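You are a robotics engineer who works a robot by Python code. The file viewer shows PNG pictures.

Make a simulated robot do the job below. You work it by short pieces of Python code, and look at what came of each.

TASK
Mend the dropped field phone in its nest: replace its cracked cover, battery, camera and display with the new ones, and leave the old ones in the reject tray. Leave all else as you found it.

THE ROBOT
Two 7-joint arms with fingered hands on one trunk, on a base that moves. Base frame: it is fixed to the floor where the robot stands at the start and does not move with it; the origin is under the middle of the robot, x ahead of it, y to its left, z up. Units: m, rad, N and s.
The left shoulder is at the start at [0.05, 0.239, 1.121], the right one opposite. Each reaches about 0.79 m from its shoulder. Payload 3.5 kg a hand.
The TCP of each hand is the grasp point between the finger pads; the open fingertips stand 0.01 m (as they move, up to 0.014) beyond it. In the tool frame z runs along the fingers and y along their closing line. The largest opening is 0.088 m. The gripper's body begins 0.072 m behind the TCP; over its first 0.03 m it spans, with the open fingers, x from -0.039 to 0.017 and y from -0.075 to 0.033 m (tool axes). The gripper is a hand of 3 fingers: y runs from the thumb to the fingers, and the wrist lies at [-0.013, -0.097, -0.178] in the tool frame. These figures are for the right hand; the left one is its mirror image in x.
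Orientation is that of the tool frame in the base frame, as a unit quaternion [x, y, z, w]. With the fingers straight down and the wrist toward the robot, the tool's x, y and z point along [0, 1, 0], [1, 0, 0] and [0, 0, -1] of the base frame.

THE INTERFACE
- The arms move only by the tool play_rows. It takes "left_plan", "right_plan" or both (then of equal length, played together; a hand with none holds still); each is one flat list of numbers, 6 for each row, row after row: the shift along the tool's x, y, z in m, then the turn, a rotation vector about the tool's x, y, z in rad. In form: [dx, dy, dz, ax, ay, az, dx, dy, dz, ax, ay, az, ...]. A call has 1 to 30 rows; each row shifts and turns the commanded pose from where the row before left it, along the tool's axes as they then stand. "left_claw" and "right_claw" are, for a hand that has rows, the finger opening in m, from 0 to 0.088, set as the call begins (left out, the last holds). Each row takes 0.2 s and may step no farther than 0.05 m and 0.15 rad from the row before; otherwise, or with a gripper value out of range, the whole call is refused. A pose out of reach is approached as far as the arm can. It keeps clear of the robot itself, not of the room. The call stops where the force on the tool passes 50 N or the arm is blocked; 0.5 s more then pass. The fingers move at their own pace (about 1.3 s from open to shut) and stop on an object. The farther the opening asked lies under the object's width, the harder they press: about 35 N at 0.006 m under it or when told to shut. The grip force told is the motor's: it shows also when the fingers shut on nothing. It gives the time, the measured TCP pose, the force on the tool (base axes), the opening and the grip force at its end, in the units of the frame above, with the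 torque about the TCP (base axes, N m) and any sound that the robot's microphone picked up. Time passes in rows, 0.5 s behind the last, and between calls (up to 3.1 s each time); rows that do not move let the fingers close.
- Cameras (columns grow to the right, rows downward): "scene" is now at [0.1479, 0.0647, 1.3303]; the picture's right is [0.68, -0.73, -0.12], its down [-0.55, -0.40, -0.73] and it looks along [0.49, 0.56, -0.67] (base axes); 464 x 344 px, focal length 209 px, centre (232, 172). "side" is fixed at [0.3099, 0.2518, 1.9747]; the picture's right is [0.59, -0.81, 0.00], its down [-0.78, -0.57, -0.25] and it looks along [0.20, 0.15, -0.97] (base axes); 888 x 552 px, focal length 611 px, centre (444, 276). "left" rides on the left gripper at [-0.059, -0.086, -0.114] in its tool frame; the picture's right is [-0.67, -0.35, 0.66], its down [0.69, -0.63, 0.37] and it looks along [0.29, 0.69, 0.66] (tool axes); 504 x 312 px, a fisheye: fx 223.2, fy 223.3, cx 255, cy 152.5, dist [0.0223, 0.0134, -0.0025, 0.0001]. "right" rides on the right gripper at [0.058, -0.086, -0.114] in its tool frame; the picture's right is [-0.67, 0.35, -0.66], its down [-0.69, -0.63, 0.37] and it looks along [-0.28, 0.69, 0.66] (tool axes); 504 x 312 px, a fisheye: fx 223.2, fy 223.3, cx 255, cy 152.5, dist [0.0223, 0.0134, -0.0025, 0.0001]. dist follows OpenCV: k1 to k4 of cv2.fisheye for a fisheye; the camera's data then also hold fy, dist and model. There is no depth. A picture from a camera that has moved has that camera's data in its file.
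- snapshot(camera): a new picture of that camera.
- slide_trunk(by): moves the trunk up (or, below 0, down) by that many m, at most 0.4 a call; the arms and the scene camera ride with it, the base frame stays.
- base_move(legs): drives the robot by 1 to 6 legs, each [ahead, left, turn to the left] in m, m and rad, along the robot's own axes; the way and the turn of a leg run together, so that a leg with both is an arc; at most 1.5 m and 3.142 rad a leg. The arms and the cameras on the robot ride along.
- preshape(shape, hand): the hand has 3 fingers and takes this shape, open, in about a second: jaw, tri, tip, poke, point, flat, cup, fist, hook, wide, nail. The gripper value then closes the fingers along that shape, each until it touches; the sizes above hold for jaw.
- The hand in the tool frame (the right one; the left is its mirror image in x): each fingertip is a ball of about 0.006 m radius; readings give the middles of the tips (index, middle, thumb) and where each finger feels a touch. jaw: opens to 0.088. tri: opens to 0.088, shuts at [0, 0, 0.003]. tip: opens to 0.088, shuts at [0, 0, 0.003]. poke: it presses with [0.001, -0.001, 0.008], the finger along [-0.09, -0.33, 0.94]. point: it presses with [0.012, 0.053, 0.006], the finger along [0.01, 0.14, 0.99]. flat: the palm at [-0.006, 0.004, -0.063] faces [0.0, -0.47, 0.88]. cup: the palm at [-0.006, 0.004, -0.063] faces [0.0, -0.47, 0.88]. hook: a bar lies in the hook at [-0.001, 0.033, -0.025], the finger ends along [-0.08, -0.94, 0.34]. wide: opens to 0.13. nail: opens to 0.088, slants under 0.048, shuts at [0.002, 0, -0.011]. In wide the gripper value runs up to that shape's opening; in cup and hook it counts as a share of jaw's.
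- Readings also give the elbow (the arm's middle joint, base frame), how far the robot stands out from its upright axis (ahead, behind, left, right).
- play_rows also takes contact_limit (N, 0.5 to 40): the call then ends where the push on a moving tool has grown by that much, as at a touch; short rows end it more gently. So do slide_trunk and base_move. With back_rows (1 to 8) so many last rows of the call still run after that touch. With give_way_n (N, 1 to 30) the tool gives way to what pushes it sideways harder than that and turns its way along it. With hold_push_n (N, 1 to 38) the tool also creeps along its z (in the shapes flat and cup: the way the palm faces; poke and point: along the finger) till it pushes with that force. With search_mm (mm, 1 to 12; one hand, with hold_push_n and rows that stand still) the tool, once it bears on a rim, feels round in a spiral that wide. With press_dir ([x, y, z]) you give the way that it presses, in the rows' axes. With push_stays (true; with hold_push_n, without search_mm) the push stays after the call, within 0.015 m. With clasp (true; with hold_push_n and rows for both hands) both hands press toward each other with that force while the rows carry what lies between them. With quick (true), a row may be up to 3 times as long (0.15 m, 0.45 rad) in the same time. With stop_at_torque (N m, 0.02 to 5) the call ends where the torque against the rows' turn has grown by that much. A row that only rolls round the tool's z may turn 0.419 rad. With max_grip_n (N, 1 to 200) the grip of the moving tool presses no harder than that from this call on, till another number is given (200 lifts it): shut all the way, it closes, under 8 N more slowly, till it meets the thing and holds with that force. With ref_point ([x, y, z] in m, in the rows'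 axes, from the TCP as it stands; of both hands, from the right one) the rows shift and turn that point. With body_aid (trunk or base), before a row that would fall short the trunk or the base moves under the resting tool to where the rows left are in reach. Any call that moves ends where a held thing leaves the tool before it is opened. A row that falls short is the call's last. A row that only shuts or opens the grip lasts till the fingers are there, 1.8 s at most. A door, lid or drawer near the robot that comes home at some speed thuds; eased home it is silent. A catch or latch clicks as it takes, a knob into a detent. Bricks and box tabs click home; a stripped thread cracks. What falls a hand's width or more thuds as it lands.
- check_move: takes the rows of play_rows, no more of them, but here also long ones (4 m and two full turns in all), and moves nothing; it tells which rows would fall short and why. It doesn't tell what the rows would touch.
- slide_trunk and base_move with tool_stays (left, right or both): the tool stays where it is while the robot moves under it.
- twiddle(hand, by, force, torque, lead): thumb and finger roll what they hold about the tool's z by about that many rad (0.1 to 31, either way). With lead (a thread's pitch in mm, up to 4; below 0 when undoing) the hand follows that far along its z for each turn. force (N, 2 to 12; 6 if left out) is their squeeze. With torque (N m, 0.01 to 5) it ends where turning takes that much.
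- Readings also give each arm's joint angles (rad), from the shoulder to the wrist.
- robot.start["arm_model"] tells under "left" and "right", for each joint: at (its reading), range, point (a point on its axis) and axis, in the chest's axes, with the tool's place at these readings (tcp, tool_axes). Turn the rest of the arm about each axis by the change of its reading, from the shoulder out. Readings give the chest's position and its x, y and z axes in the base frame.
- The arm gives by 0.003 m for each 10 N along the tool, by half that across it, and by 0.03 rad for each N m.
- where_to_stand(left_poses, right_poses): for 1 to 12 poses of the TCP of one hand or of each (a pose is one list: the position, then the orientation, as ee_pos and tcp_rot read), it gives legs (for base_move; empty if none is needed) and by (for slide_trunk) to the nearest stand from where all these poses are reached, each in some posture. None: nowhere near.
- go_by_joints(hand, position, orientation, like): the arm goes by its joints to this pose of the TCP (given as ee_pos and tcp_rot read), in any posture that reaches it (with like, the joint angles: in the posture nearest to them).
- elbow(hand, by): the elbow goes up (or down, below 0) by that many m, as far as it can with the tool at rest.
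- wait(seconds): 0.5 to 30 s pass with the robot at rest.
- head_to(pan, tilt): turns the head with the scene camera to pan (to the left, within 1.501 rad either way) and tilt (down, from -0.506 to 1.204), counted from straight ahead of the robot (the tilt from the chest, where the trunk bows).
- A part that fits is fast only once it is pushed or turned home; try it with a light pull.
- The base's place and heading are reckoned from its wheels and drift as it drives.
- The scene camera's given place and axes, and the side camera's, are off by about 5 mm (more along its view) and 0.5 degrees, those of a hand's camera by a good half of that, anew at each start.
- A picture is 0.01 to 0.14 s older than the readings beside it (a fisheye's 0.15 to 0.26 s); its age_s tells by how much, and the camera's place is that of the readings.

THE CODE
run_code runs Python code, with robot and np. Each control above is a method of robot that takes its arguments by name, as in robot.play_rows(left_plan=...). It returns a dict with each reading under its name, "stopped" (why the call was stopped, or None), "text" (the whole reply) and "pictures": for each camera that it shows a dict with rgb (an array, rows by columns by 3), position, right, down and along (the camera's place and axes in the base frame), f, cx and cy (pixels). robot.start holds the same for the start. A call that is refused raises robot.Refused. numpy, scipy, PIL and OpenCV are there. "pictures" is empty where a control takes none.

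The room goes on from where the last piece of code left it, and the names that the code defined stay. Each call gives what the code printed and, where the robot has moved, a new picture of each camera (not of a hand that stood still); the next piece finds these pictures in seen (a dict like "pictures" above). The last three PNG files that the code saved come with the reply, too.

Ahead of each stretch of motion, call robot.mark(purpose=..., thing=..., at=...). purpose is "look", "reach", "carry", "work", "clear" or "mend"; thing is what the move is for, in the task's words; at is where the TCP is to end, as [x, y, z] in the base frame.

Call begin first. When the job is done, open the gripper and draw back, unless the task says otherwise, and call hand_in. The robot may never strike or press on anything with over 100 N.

Request:
begin()

```text
The code runs in /workdir/runs/start0.
time_s: 0.0
left_ee_pos: [0.3312, 0.4529, 0.9859]
left_tcp_rot: [0.708, 0.707, -0.002, 0.0]
left_wrist_force: [-0.6, 0.6, 0.4]
left_ft_torque: [-0.01, -0.03, 0.01]
left_grip_width: 0.0876
left_gripper_force: 0.0
left_shape: jaw
left_fingertips: [[-0.0044, 0.0493, 0.0028], [0.0088, 0.0496, 0.0027], [0.0002, -0.0507, 0.0019]]
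left_joint angles: [-0.604, 1.237, 1.016, 2.304, 1.848, -1.501, 0.77]
left_elbow: [-0.0344, 0.5246, 1.0793]
right_ee_pos: [0.4047, 0.0087, 1.0597]
right_tcp_rot: [0.708, 0.707, -0.001, 0.0]
right_wrist_force: [-0.5, 0.5, 0.0]
right_ft_torque: [-0.02, 0.0, -0.01]
right_grip_width: 0.0876
right_gripper_force: 0.1
right_shape: jaw
right_fingertips: [[0.0062, 0.0492, 0.0023], [-0.0092, 0.0495, 0.003], [-0.0003, -0.0504, 0.001]]
right_joint angles: [2.15, 0.752, -1.393, 2.142, -2.351, 1.873, -1.864]
right_elbow: [0.3463, -0.2865, 1.2833]
trunk travel left (down, up): [-0.2, 0.255]
robot x, y, heading: [0.0023, 0.0001, 0.003]
stands out: [0.469, 0.23, 0.589, 0.345]
chest position: [0.0248, 0.0014, 1.1224]
chest axes: [[0.9849, -0.0003, -0.173], [0.0, 1.0, -0.0016], [0.173, 0.0016, 0.9849]]
head pan, tilt: [0.759, 0.613]
at 0 s; pictures: scene, right, left, side
```

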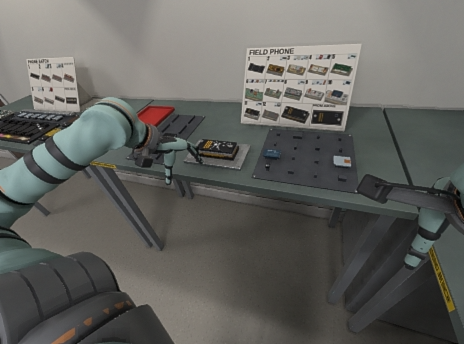

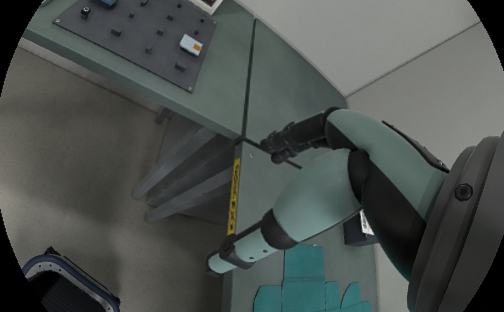

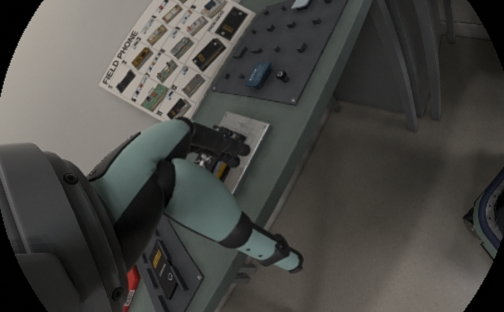

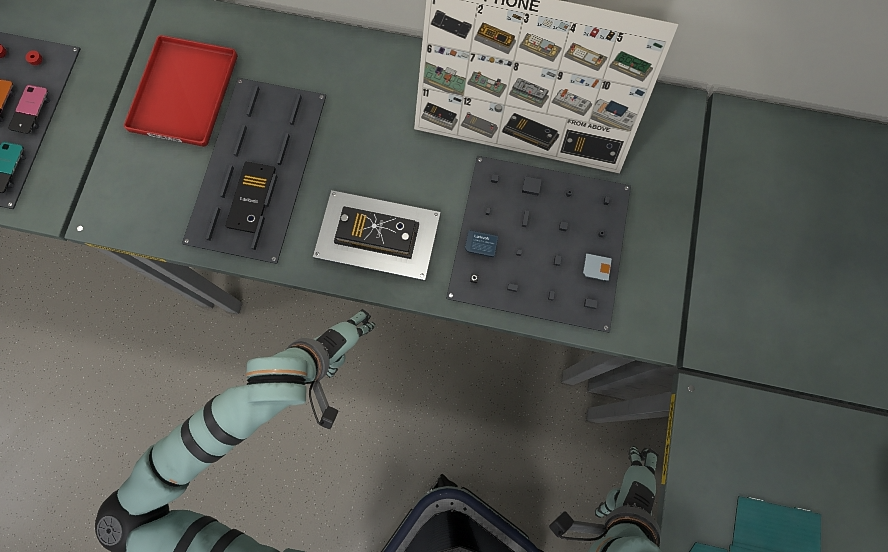

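```python
import os, json
from PIL import Image
print(os.getcwd(), os.listdir('.'))
print(robot.start.keys())
print(robot.start['text'] if 'text' in robot.start else '')
print(robot.start['arm_model'])
P=robot.start['pictures']
for k,v in P.items():
    print(k,{a:(b if a!='rgb' else b.shape) for a,b in v.items()})
def crop(pic,box,s,name):
    im=Image.fromarray(pic['rgb'] if isinstance(pic,dict) else pic).crop(box)
    im=im.resize((int(im.width*s),int(im.height*s)),Image.LANCZOS); im.save(name); return im
crop(P['side'],(400,0,690,180),5,'a.png')
crop(P['side'],(300,140,650,345),4,'b.png')
crop(P['side'],(110,20,340,275),5,'c.png')
```

```text
/workdir/runs/start0 ['now.json', '.link', '.new', '.mark', '.shown', 'printed.txt', 'pics']
dict_keys(['stopped', 'text', 'time_s', 'left_ee_pos', 'left_tcp_rot', 'left_wrist_force', 'left_ft_torque', 'left_grip_width', 'left_gripper_force', 'left_shape', 'left_fingertips', 'left_joint angles', 'left_elbow', 'right_ee_pos', 'right_tcp_rot', 'right_wrist_force', 'right_ft_torque', 'right_grip_width', 'right_gripper_force', 'right_shape', 'right_fingertips', 'right_joint angles', 'right_elbow', 'trunk travel left (down, up)', 'robot x, y, heading', 'stands out', 'chest position', 'chest axes', 'head pan, tilt', 'pictures', 'arm_model'])
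time_s: 0.0
left_ee_pos: [0.3312, 0.4529, 0.9859]
left_tcp_rot: [0.708, 0.707, -0.002, 0.0]
left_wrist_force: [-0.6, 0.6, 0.4]
left_ft_torque: [-0.01, -0.03, 0.01]
left_grip_width: 0.0876
left_gripper_force: 0.0
left_shape: jaw
left_fingertips: [[-0.0044, 0.0493, 0.0028], [0.0088, 0.0496, 0.0027], [0.0002, -0.0507, 0.0019]]
left_joint angles: [-0.604, 1.237, 1.016, 2.304, 1.848, -1.501, 0.77]
left_elbow: [-0.0344, 0.5246, 1.0793]
right_ee_pos: [0.4047, 0.0087, 1.0597]
right_tcp_rot: [0.708, 0.707, -0.001, 0.0]
right_wrist_force: [-0.5, 0.5, 0.0]
right_ft_torque: [-0.02, 0.0, -0.01]
right_grip_width: 0.0876
right_gripper_force: 0.1
right_shape: jaw
right_fingertips: [[0.0062, 0.0492, 0.0023], [-0.0092, 0.0495, 0.003], [-0.0003, -0.0504, 0.001]]
right_joint angles: [2.15, 0.752, -1.393, 2.142, -2.351, 1.873, -1.864]
right_elbow: [0.3463, -0.2865, 1.2833]
trunk travel left (down, up): [-0.2, 0.255]
robot x, y, heading: [0.0023, 0.0001, 0.003]
stands out: [0.469, 0.23, 0.589, 0.345]
chest position: [0.0248, 0.0014, 1.1224]
chest axes: [[0.9849, -0.0003, -0.173], [0.0, 1.0, -0.0016], [0.173, 0.0016, 0.9849]]
head pan, tilt: [0.759, 0.613]
{'left': {'at': [-0.60301, 1.23796, 1.01543, 2.30331, 1.84778, -1.50063, 0.76969], 'range': [[-1.15192, 2.96706], [-0.40143, 2.56563], [-2.56563, 2.56563], [0.03491, 2.51327], [-2.86234, 2.86234], [-2.86234, 2.86234], [-3.00197, 3.00197]], 'point': [[0.0374, 0.1712, 0.0011], [0.026, 0.2376, 0.0046], [-0.0042, 0.3202, -0.0159], [-0.0512, 0.5246, -0.0519], [0.0339, 0.5233, -0.0076], [0.1963, 0.4624, 0.0803], [0.2365, 0.4624, 0.0428]], 'axis': [[0.0009, -0.9549, -0.297], [0.8247, 0.1687, -0.5398], [0.3352, -0.9146, 0.2263], [0.4606, -0.0505, -0.8861], [-0.8352, 0.3133, -0.452], [-0.7771, -0.6212, -0.1013], [-0.7317, -0.001, 0.6816]], 'slides':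 [False, False, False, False, False, False, False], 'tcp': [0.3226, 0.45, -0.078], 'tool_axes': [[0.0006, 1.0, 0.0021], [0.9847, -0.0009, 0.1742], [0.1742, 0.002, -0.9847]]}, 'right': {'at': [2.15042, 0.75276, -1.3926, 2.14222, -2.35131, 1.87361, -1.86454], 'range': [[-1.15192, 2.96706], [-0.40143, 2.56563], [-2.56563, 2.56563], [0.03491, 2.51327], [-2.86234, 2.86234], [-2.86234, 2.86234], [-3.00197, 3.00197]], 'point': [[0.0375, -0.1748, 0.0006], [0.0541, -0.2331, 0.03], [0.1219, -0.2578, 0.0843], [0.2879, -0.2877, 0.2141], [0.2933, -0.192, 0.2089], [0.2572, -0.0065, 0.1633], [0.2975, -0.0064, 0.1257]], 'axis': [[-0.0004, -0.9558, 0.294], [0.5495, -0.2459, -0.7985], [0.7511, -0.2731, 0.601], [-0.6056, 0.0772, 0.792], [-0.1853, 0.9543, -0.2347], [-0.1998, 0.2525, -0.9467], [0.7313, 0.0021, -0.6821]], 'slides': [False, False, False, False, False, False, False], 'tcp': [0.3835, 0.0066, 0.005], 'tool_axes': [[-0.0009, 1.0, 0.0022], [0.9848, 0.0005, 0.1735], [0.1735, 0.0023, -0.9848]]}}
scene {'position': array([0.1479, 0.0647, 1.3303]), 'right': array([ 0.6781, -0.7255, -0.1179]), 'down': array([-0.5522, -0.3969, -0.7332]), 'along': array([ 0.4851,  0.5623, -0.6697]), 'f': 208.8, 'cx': 232.0, 'cy': 172.0, 'age_s': 0.03, 'rgb': (344, 464, 3)}
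right {'position': array([0.3197, 0.0678, 1.1726]), 'right': array([ 0.3498, -0.6689,  0.6559]), 'down': array([-0.6303, -0.6861, -0.3634]), 'along': array([ 0.6931, -0.2863, -0.6616]), 'f': 223.2, 'cx': 255.0, 'cy': 152.5, 'fy': 223.3, 'dist': array([ 0.0223,  0.0134, -0.0025,  0.0001]), 'model': 'fisheye', 'age_s': 0.23, 'rgb': (312, 504, 3)}
left {'position': array([0.2446, 0.3936, 1.0994]), 'right': array([-0.3486, -0.6716, -0.6538]), 'down': array([-0.6314,  0.6838, -0.3657]), 'along': array([ 0.6927,  0.2852, -0.6624]), 'f': 223.2, 'cx': 255.0, 'cy': 152.5, 'fy': 223.3, 'dist': array([ 0.0223,  0.0134, -0.0025,  0.0001]), 'model': 'fisheye', 'age_s': 0.239, 'rgb': (312, 504, 3)}
side {'position': array([0.3099, 0.2518, 1.9747]), 'right': array([ 0.5911, -0.8066,  0.    ]), 'down': array([-0.7806, -0.5721, -0.2518]), 'along': array([ 0.2031,  0.1489, -0.9678]), 'f': 610.9, 'cx': 444.0, 'cy': 276.0, 'age_s': 0.027, 'rgb': (552, 888, 3)}
at 0 s; pictures: a.png, b.png, c.png
```

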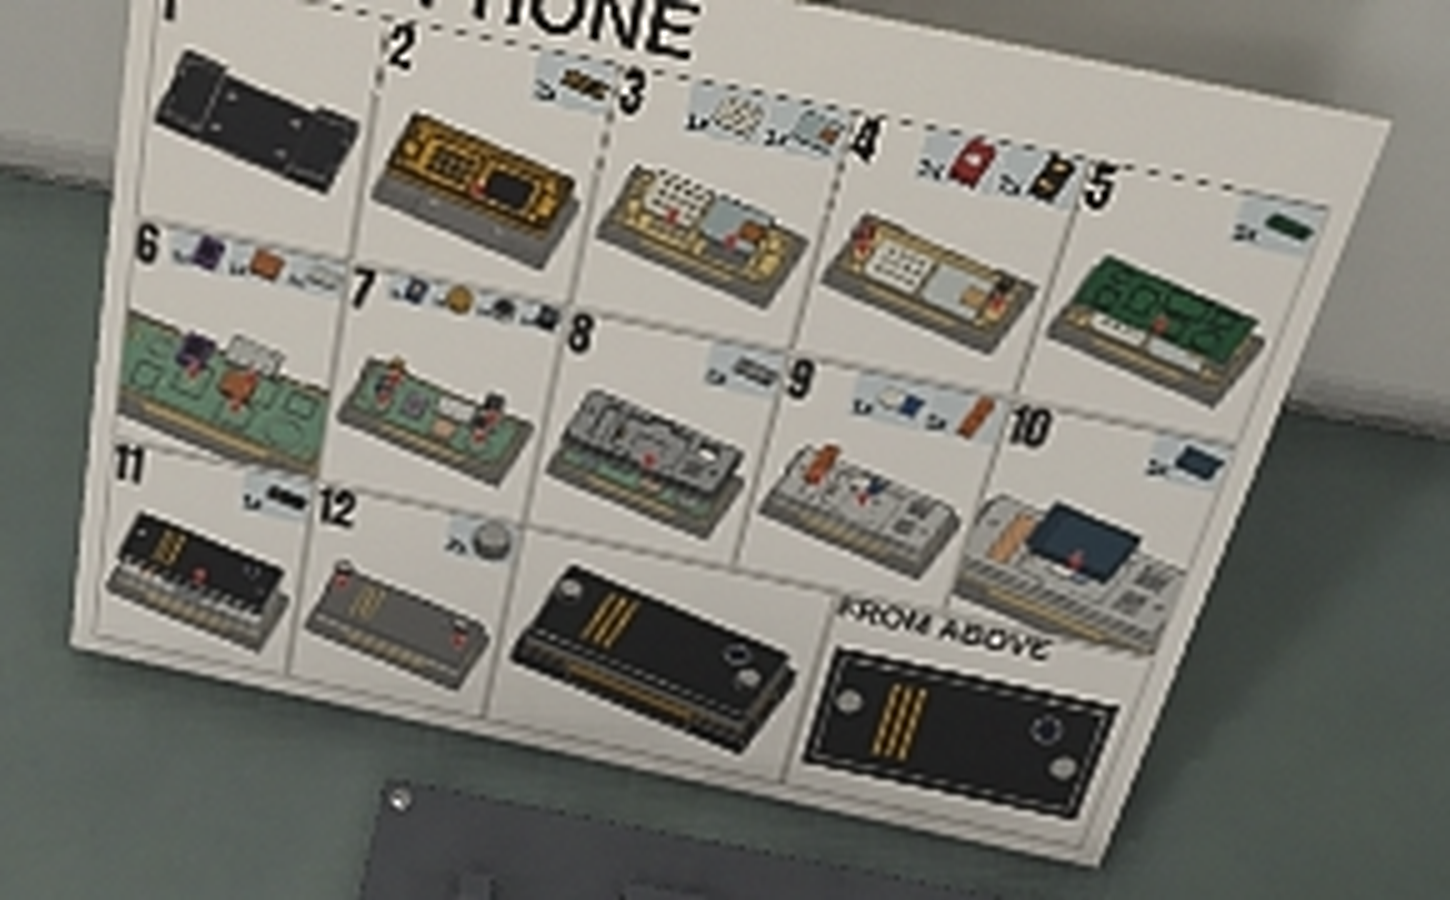

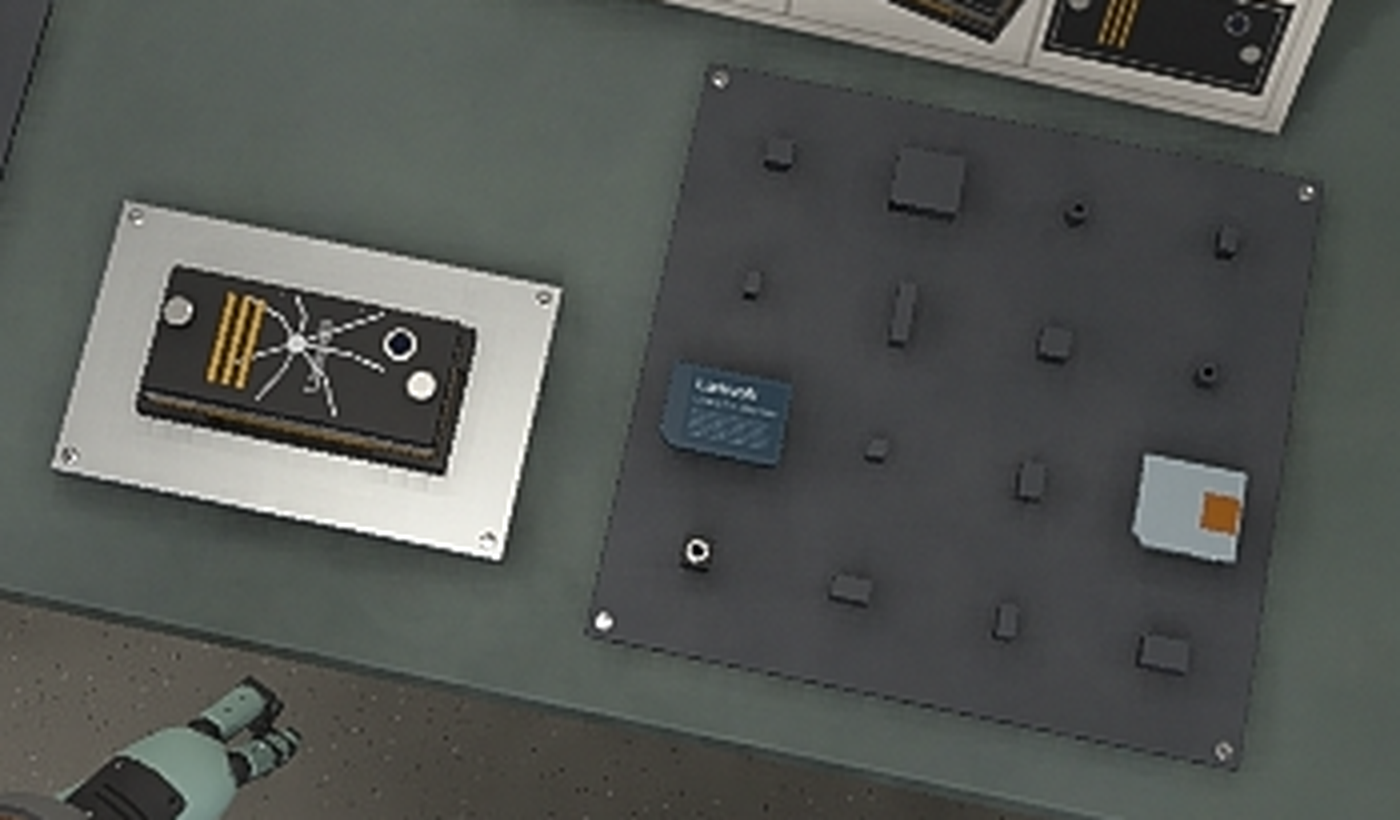

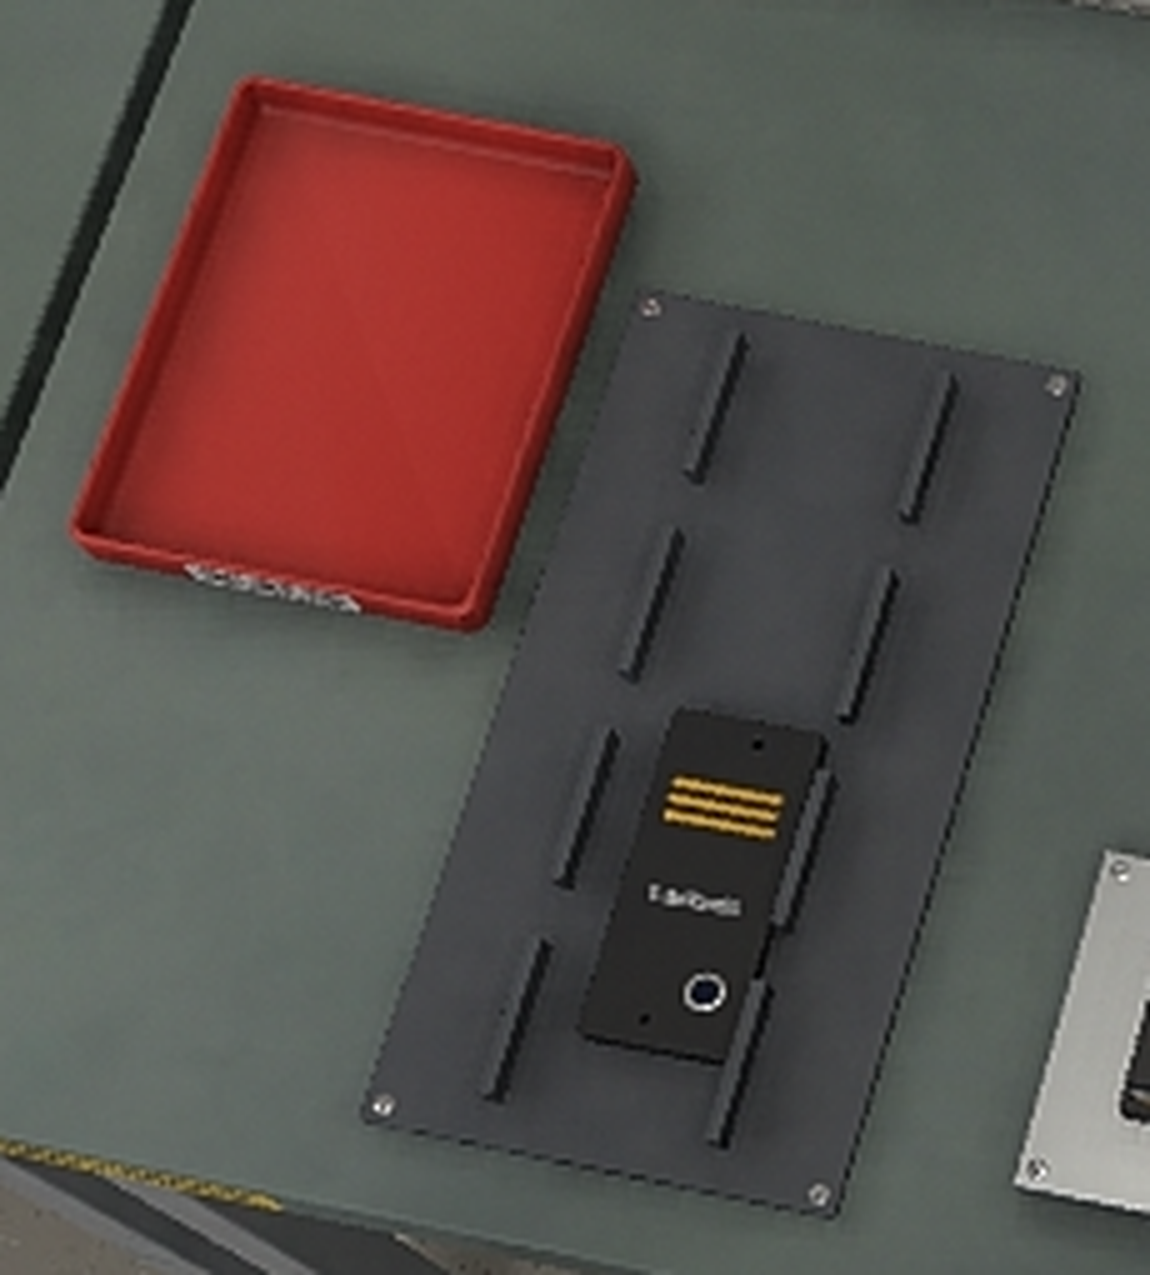

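```python
import cv2
from scipy.spatial.transform import Rotation as Rot
np.set_printoptions(precision=4,suppress=True,linewidth=150)
def ray(p,u,v):
    x=(u-p['cx'])/p['f']; y=(v-p['cy'])/p.get('fy',p['f'])
    if p.get('model')=='fisheye':
        td=np.hypot(x,y); k=p['dist']; t=td
        for _ in range(20):
            t=td/(1+k[0]*t**2+k[1]*t**4+k[2]*t**6+k[3]*t**8)
        s=np.sin(t)/max(td,1e-9); d=np.array([x*s,y*s,np.cos(t)])
    else: d=np.array([x,y,1.0])
    w=d[0]*p['right']+d[1]*p['down']+d[2]*p['along']
    return w/np.linalg.norm(w)
def proj(p,X):
    X=np.asarray(X,float); D=X-p['position']
    x=D@p['right'];y=D@p['down'];z=D@p['along']
    if p.get('model')=='fisheye':
        r=np.hypot(x,y); t=np.arctan2(r,z); k=p['dist']
        td=t*(1+k[0]*t**2+k[1]*t**4+k[2]*t**6+k[3]*t**8); s=td/np.maximum(r,1e-12)
        return np.stack([p['cx']+p['f']*x*s,p['cy']+p['fy']*y*s],-1)
    return np.stack([p['cx']+p['f']*x/z,p['cy']+p['f']*y/z],-1)
def onz(p,u,v,z):
    d=ray(p,u,v); return p['position']+d*(z-p['position'][2])/d[2]
def tri(obs):
    A=np.zeros((3,3));b=np.zeros(3)
    for p,u,v in obs:
        d=ray(p,u,v);M=np.eye(3)-np.outer(d,d);A+=M;b+=M@p['position']
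    X=np.linalg.solve(A,b)
    return X,[proj(p,X)-[u,v] for p,u,v in obs]
def avg(cam,n=6):
    L=[robot.snapshot(camera=cam)['pictures'][cam] for _ in range(n)]
    q=dict(L[-1]); q['rgb']=np.clip(np.mean([l['rgb'].astype(float) for l in L],0),0,255).round().astype(np.uint8)
    q['sd']=np.std([l['rgb'].astype(float) for l in L],0).mean()
    return q
S0=avg('side',8); C0=avg('scene',8); L0=avg('left',8); R0=avg('right',8)
print(S0['sd'],C0['sd'],L0['sd'])
crop(C0,(120,30,380,210),5,'a.png')
crop(L0,(90,0,370,200),5,'b.png')
crop(S0,(410,0,680,180),6,'c.png')
```

```text
0.6926733013082998 0.7153165510700393 4.143340998190755
at 0 s; pictures: a.png, b.png, c.png
```

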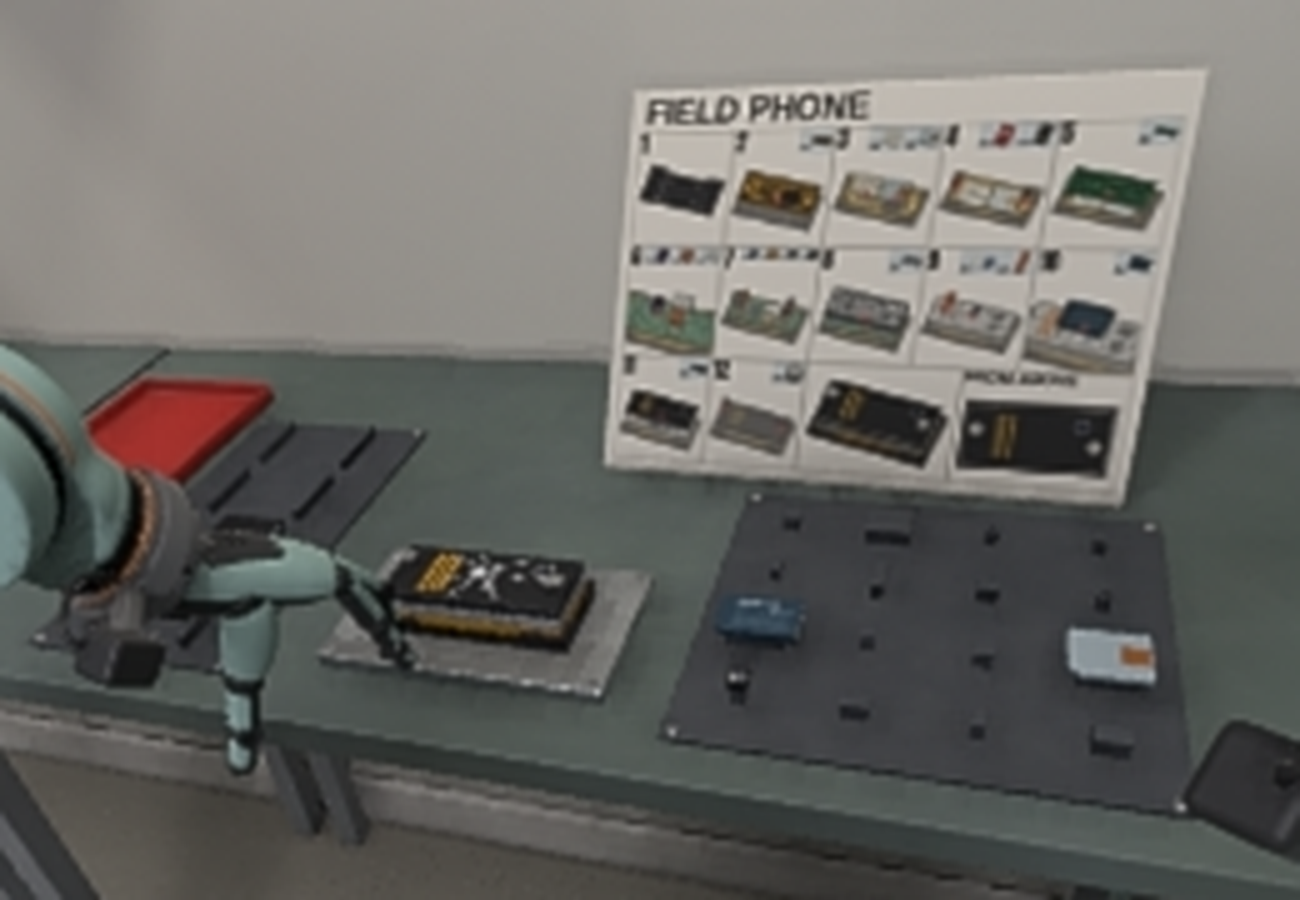

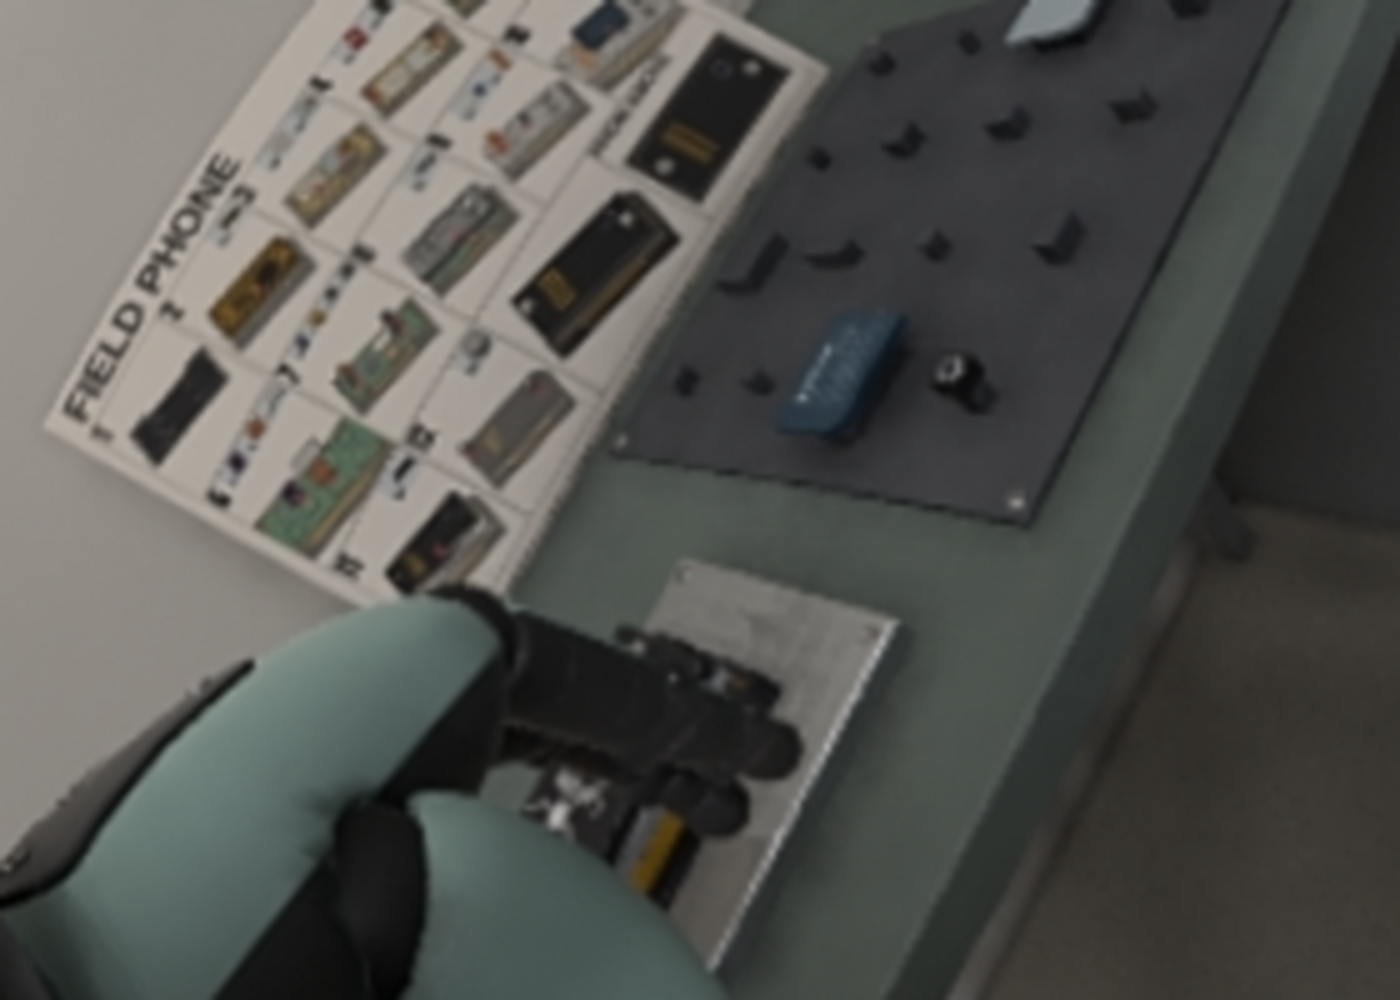

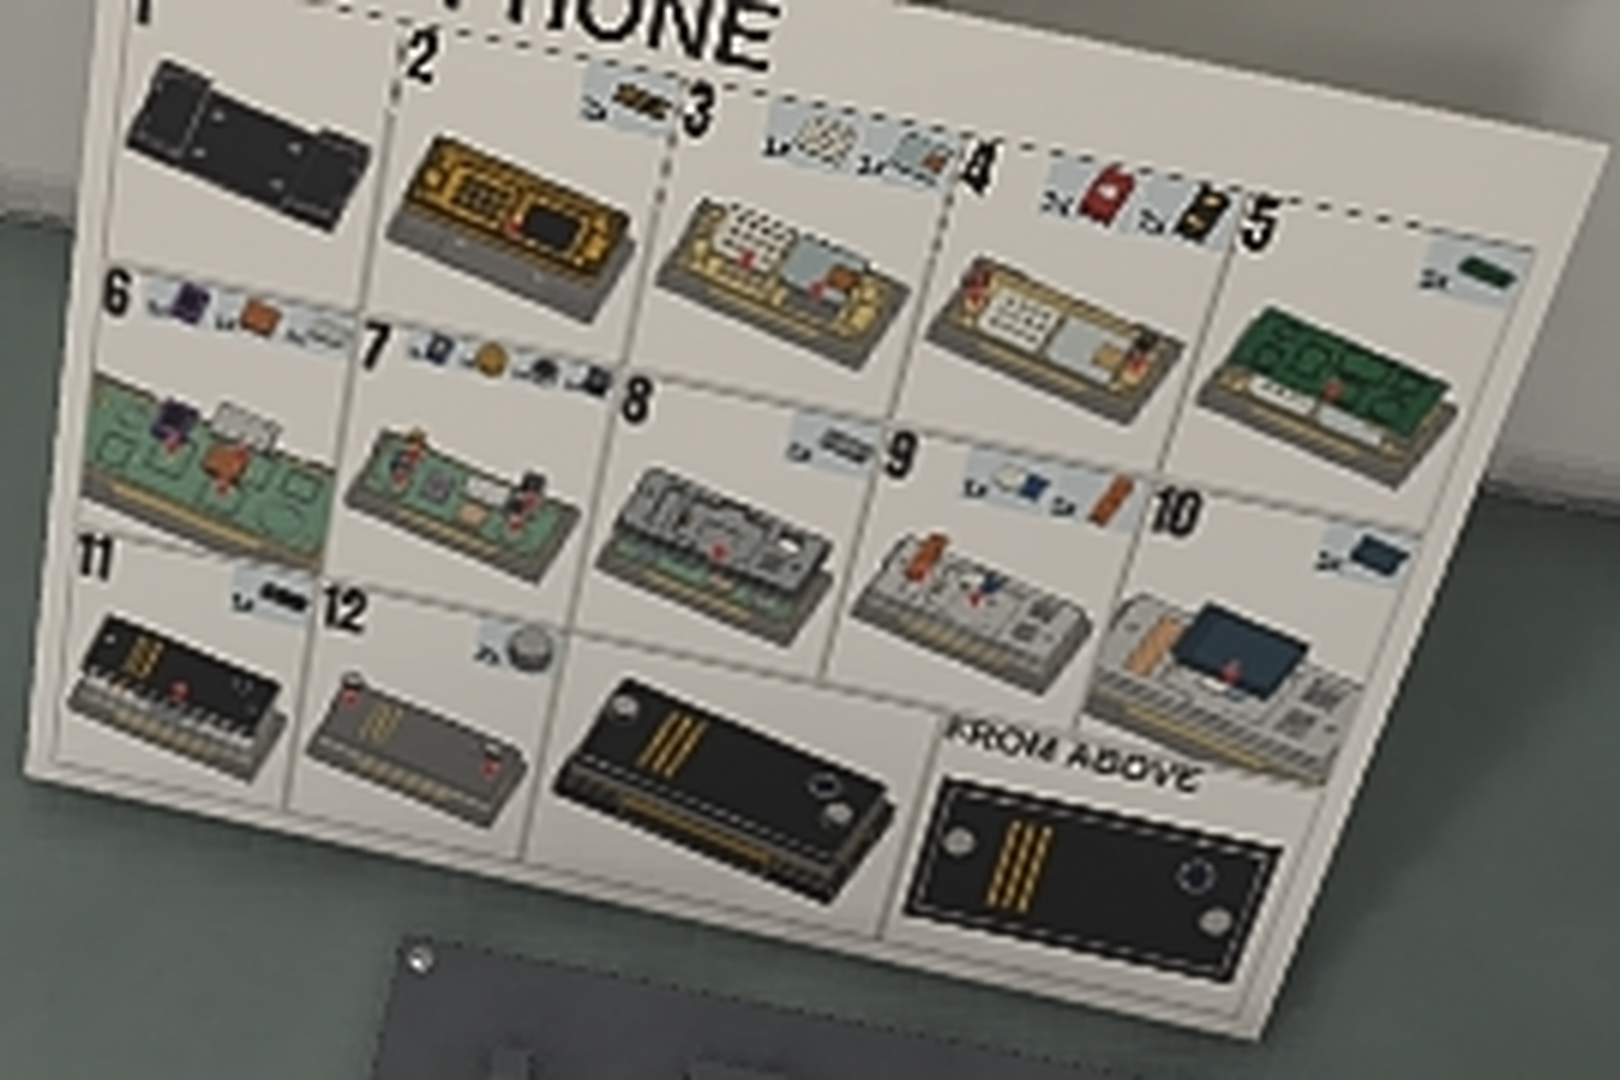

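```python
pts={'FL':[(S0,479.75,159.5),(C0,271.2,129.4),(L0,214.4,88)],
'FR':[(S0,626.75,188),(C0,350,135.4)],
'NL':[(S0,450.75,295.25),(C0,254.4,176.4),(L0,293.2,100)],
'NR':[(S0,605.75,327.5),(C0,356,191.4)],
'plateFR':[(S0,300+543/4,140+297/4),(L0,90+684/5,574/5)],
'plateNR':[(S0,300+487/4,140+541/4),(L0,90+870/5,632/5)],
'cam':[(S0,300+697/4,140+550/4),(L0,90+948/5,371/5),(C0,120+738/5,30+677/5)],
}
for k,o in pts.items():
    X,r=tri(o); print(k,X,np.round(r,1).tolist())
crop(R0,(0,0,260,160),5,'a.png')
```

```text
FL [0.7807 0.5089 0.8564] [[-0.1, -0.5], [-0.3, 0.0], [0.5, -0.5]]
FR [0.9021 0.239  0.8549] [[0.4, 0.1], [-0.3, -0.0]]
NL [0.5235 0.3927 0.8521] [[-0.1, -0.5], [-0.2, -0.4], [1.4, -0.0]]
NR [0.6444 0.1221 0.8501] [[0.7, 0.2], [-0.5, -0.1]]
plateFR [0.6333 0.5096 0.8621] [[-0.4, -0.2], [0.3, -0.3]]
plateNR [0.5195 0.4579 0.8634] [[-0.3, -0.2], [0.3, -0.3]]
cam [0.5727 0.3755 0.8734] [[-0.4, -0.8], [1.6, -0.4], [-0.2, -0.4]]
at 0 s; pictures: a.png
```

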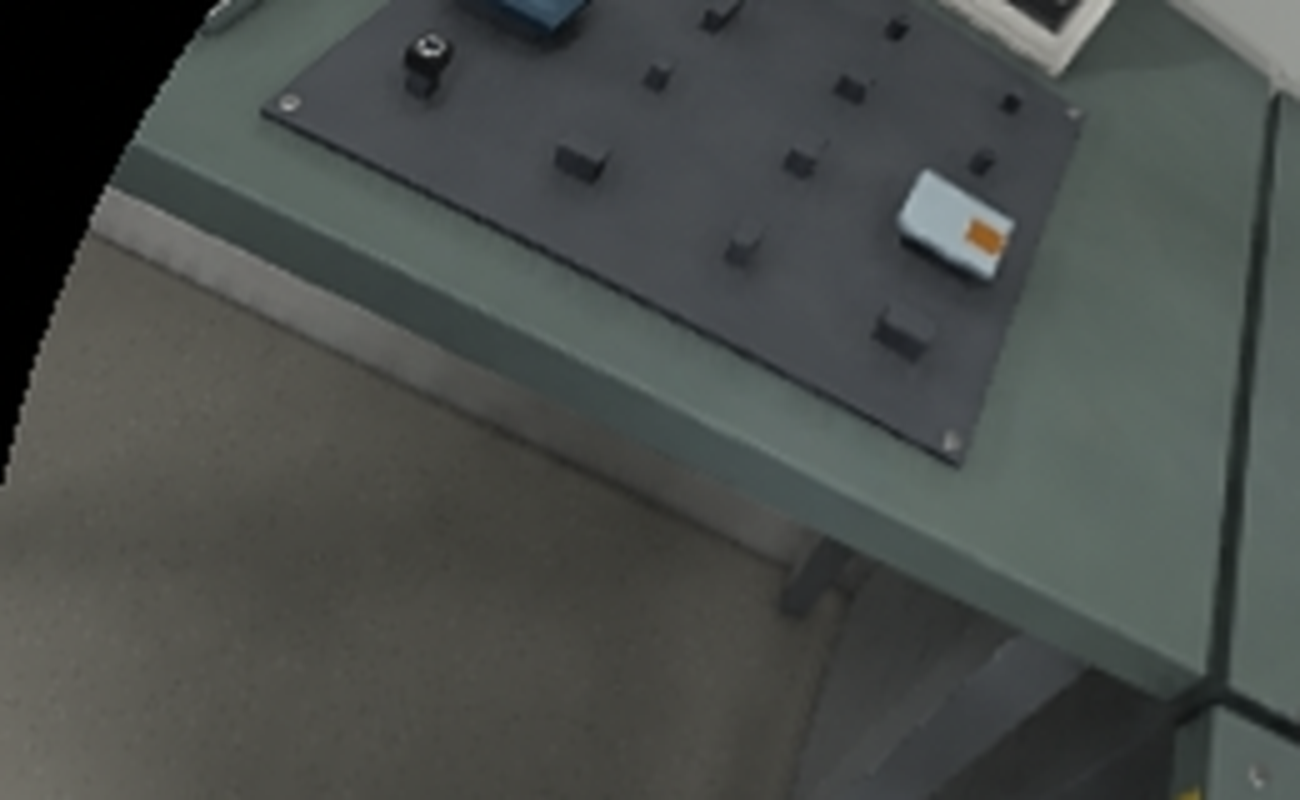

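```python
TH=np.radians(24.2)
U=np.array([np.cos(TH),np.sin(TH),0]);V=np.array([-np.sin(TH),np.cos(TH),0]);Z=np.array([0,0,1.])
def B(u,v,z): return u*U+v*V+z*Z
def toB(X): X=np.asarray(X); return np.array([X@U,X@V,X[2]])
from PIL import ImageDraw
def rect(p,u0,u1,v0,v1,z,res,name=None,grid=0.01,gain=1.0,gamma=1.0,lab=None):
    us=np.arange(u1,u0,-res)-res/2; vs=np.arange(v1,v0,-res)-res/2
    VV,UU=np.meshgrid(vs,us)
    X=UU[...,None]*U+VV[...,None]*V+z*Z
    q=proj(p,X)-0.5
    im=cv2.remap(p['rgb'],q[...,0].astype(np.float32),q[...,1].astype(np.float32),cv2.INTER_CUBIC)
    im=(255*np.clip(im/255.*gain,0,1)**gamma).astype(np.uint8)
    I=Image.fromarray(im)
    if grid:
        d=ImageDraw.Draw(I)
        for u in np.arange(np.ceil(u0/grid)*grid,u1,grid):
            y=(u1-u)/res; d.line([(0,y),(10,y)],fill=(255,255,0)); d.text((12,y-5),'%.3f'%u,fill=(255,255,0))
            for v in np.arange(np.ceil(v0/grid)*grid,v1,grid):
                x=(v1-v)/res; d.point([(x,y),(x+1,y),(x-1,y),(x,y+1),(x,y-1)],fill=(0,255,255))
        for v in np.arange(np.ceil(v0/grid)*grid,v1,grid):
            x=(v1-v)/res; d.line([(x,0),(x,10)],fill=(255,255,0)); d.text((x-14,12),'%.3f'%v,fill=(255,255,0))
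    if name: I.save(name)
    return I
rect(S0,0.55,1.15,-0.25,0.95,0.853,0.00075,'a.png',grid=0.05,gamma=0.8)
rect(S0,0.62,0.82,0.17,0.42,0.885,0.0002,'b.png',grid=0.01,gamma=0.7)
rect(S0,0.62,0.86,0.42,0.62,0.87,0.0002,'c.png',grid=0.01,gamma=0.6)
```

```text
at 0 s; pictures: a.png, b.png, c.png
```

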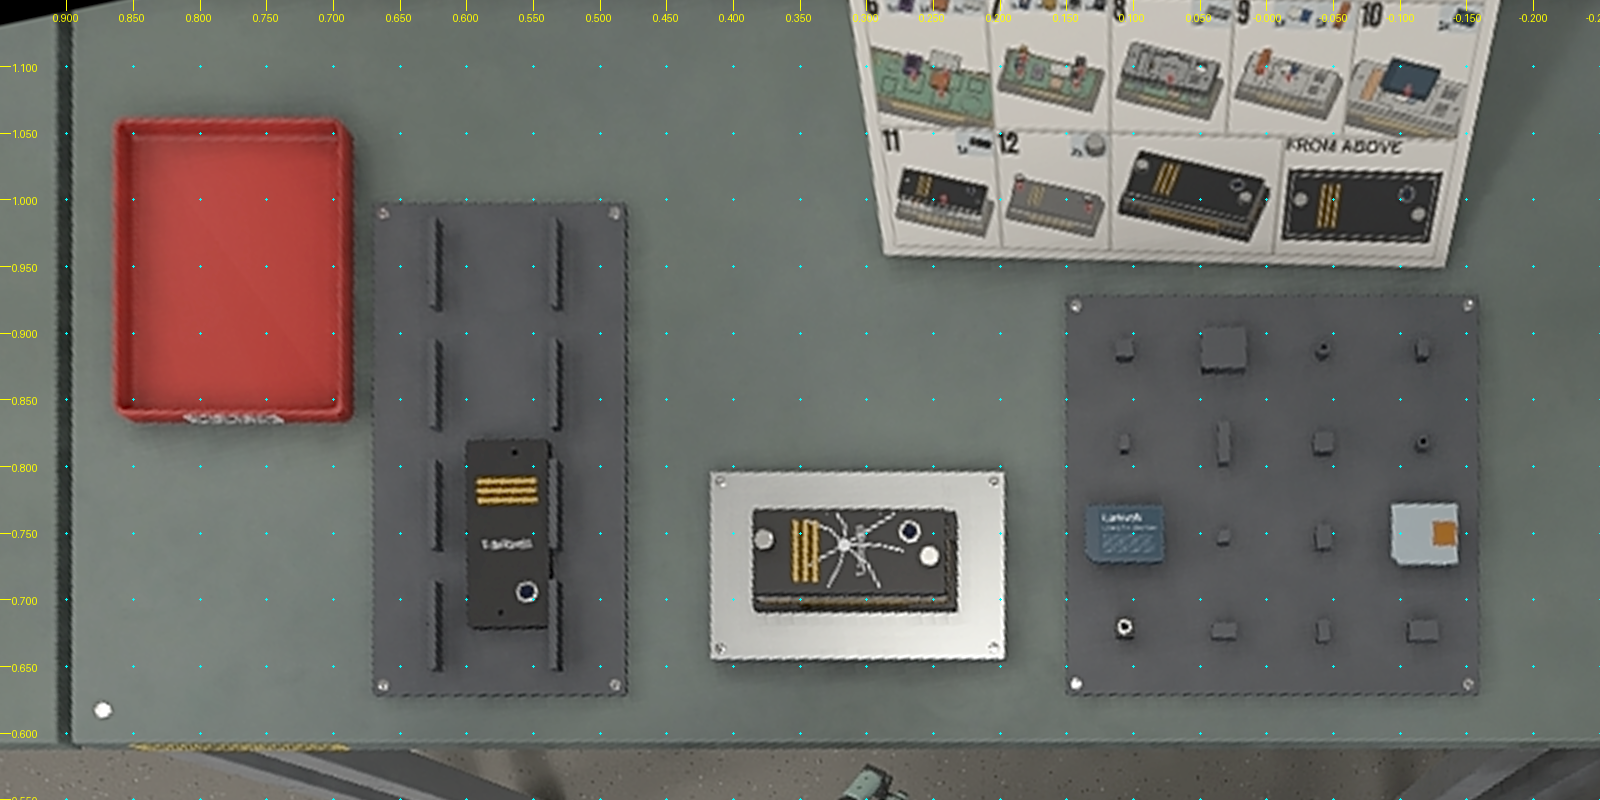

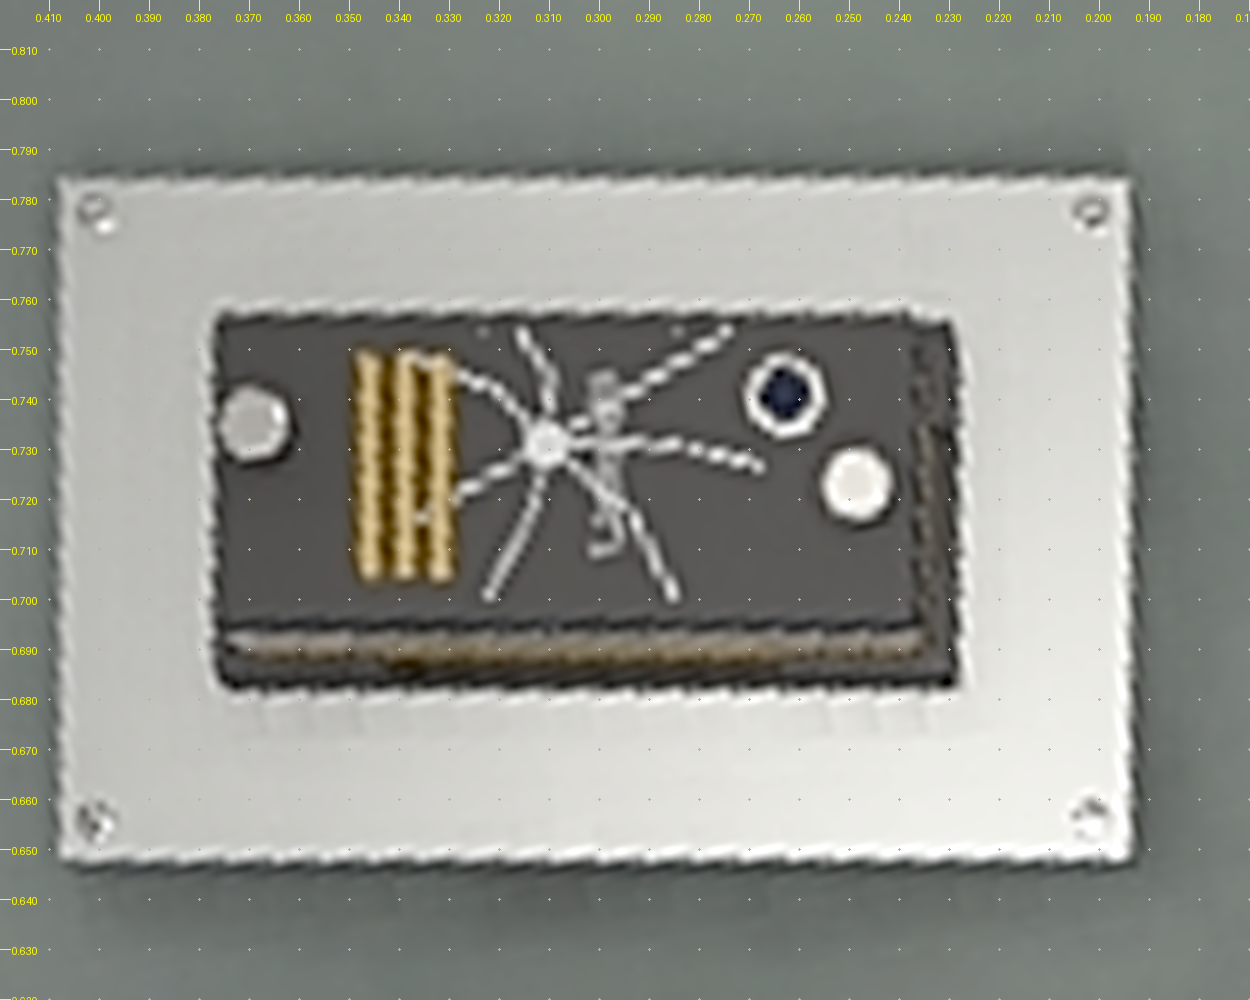

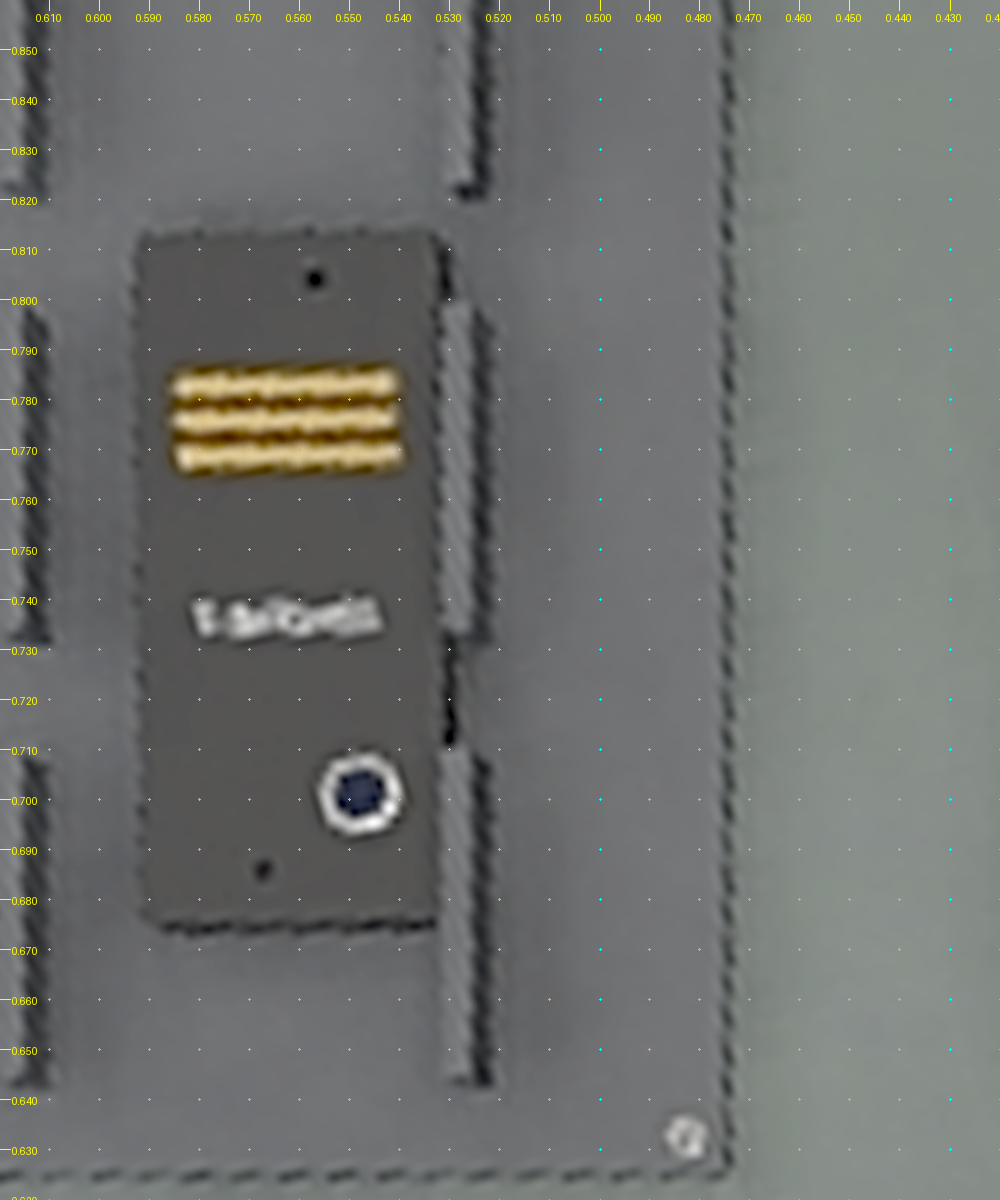

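```python
def Rtool(yaw,tilt=0.0):
    # yaw: turn of tool y from +U (ccw), fingers down; tilt about tool x
    y=np.cos(yaw)*U+np.sin(yaw)*V; z=-Z; x=np.cross(y,z)
    return np.stack([x,y,z],1)@Rot.from_rotvec([tilt,0,0]).as_matrix()
def pose(u,v,z,yaw=0): return list(B(u,v,z))+list(Rot.from_matrix(Rtool(yaw)).as_quat())
Lp=[pose(0.727,0.305,0.87),pose(0.90,0.77,0.87),pose(0.99,0.77,0.87,-0.3),pose(0.86,0.575,0.87),pose(0.95,0.575,0.87),pose(0.745,0.567,0.86,-np.pi/2),pose(0.735,0.369,0.89),pose(0.74,0.262,0.87)]
Rp=[pose(0.727,0.305,0.87),pose(0.735,0.369,0.89),pose(0.885,-0.042,0.87),pose(0.815,-0.117,0.87),pose(0.745,-0.117,0.87),pose(0.675,0.105,0.87),pose(0.745,0.105,0.87)]
r=robot.where_to_stand(left_poses=Lp,right_poses=Rp); print(r['text'])
for z in (0.1,0.2,0.3): print(z,[onz(S0,*q,z) for q in [(442,476),(385,550),(535,550)]])
print(toB(onz(S0,565,378,0.0)),toB(onz(S0,590,415,0.0)),toB(onz(S0,238,308,0.0)))
crop(S0,(330,330,720,552),3.5,'a.png')
```

```text
legs: [[0.225, 0.525, 0.0], [0.0, 0.0, 0.262]]
by: 0.1
0.1 [array([0.2128, 0.188 , 0.1   ]), array([-0.0441,  0.2001,  0.1   ]), array([ 0.2076, -0.1434,  0.1   ])]
0.2 [array([0.218 , 0.1914, 0.2   ]), array([-0.0253,  0.2029,  0.2   ]), array([ 0.2131, -0.1224,  0.2   ])]
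0.3 [array([0.2232, 0.1948, 0.3   ]), array([-0.0064,  0.2056,  0.3   ]), array([ 0.2185, -0.1013,  0.3   ])]
[ 0.6392 -0.2393  0.    ] [ 0.5415 -0.3348  0.    ] [0.6403 0.851  0.    ]
at 0 s; pictures: scene, side, a.png
```

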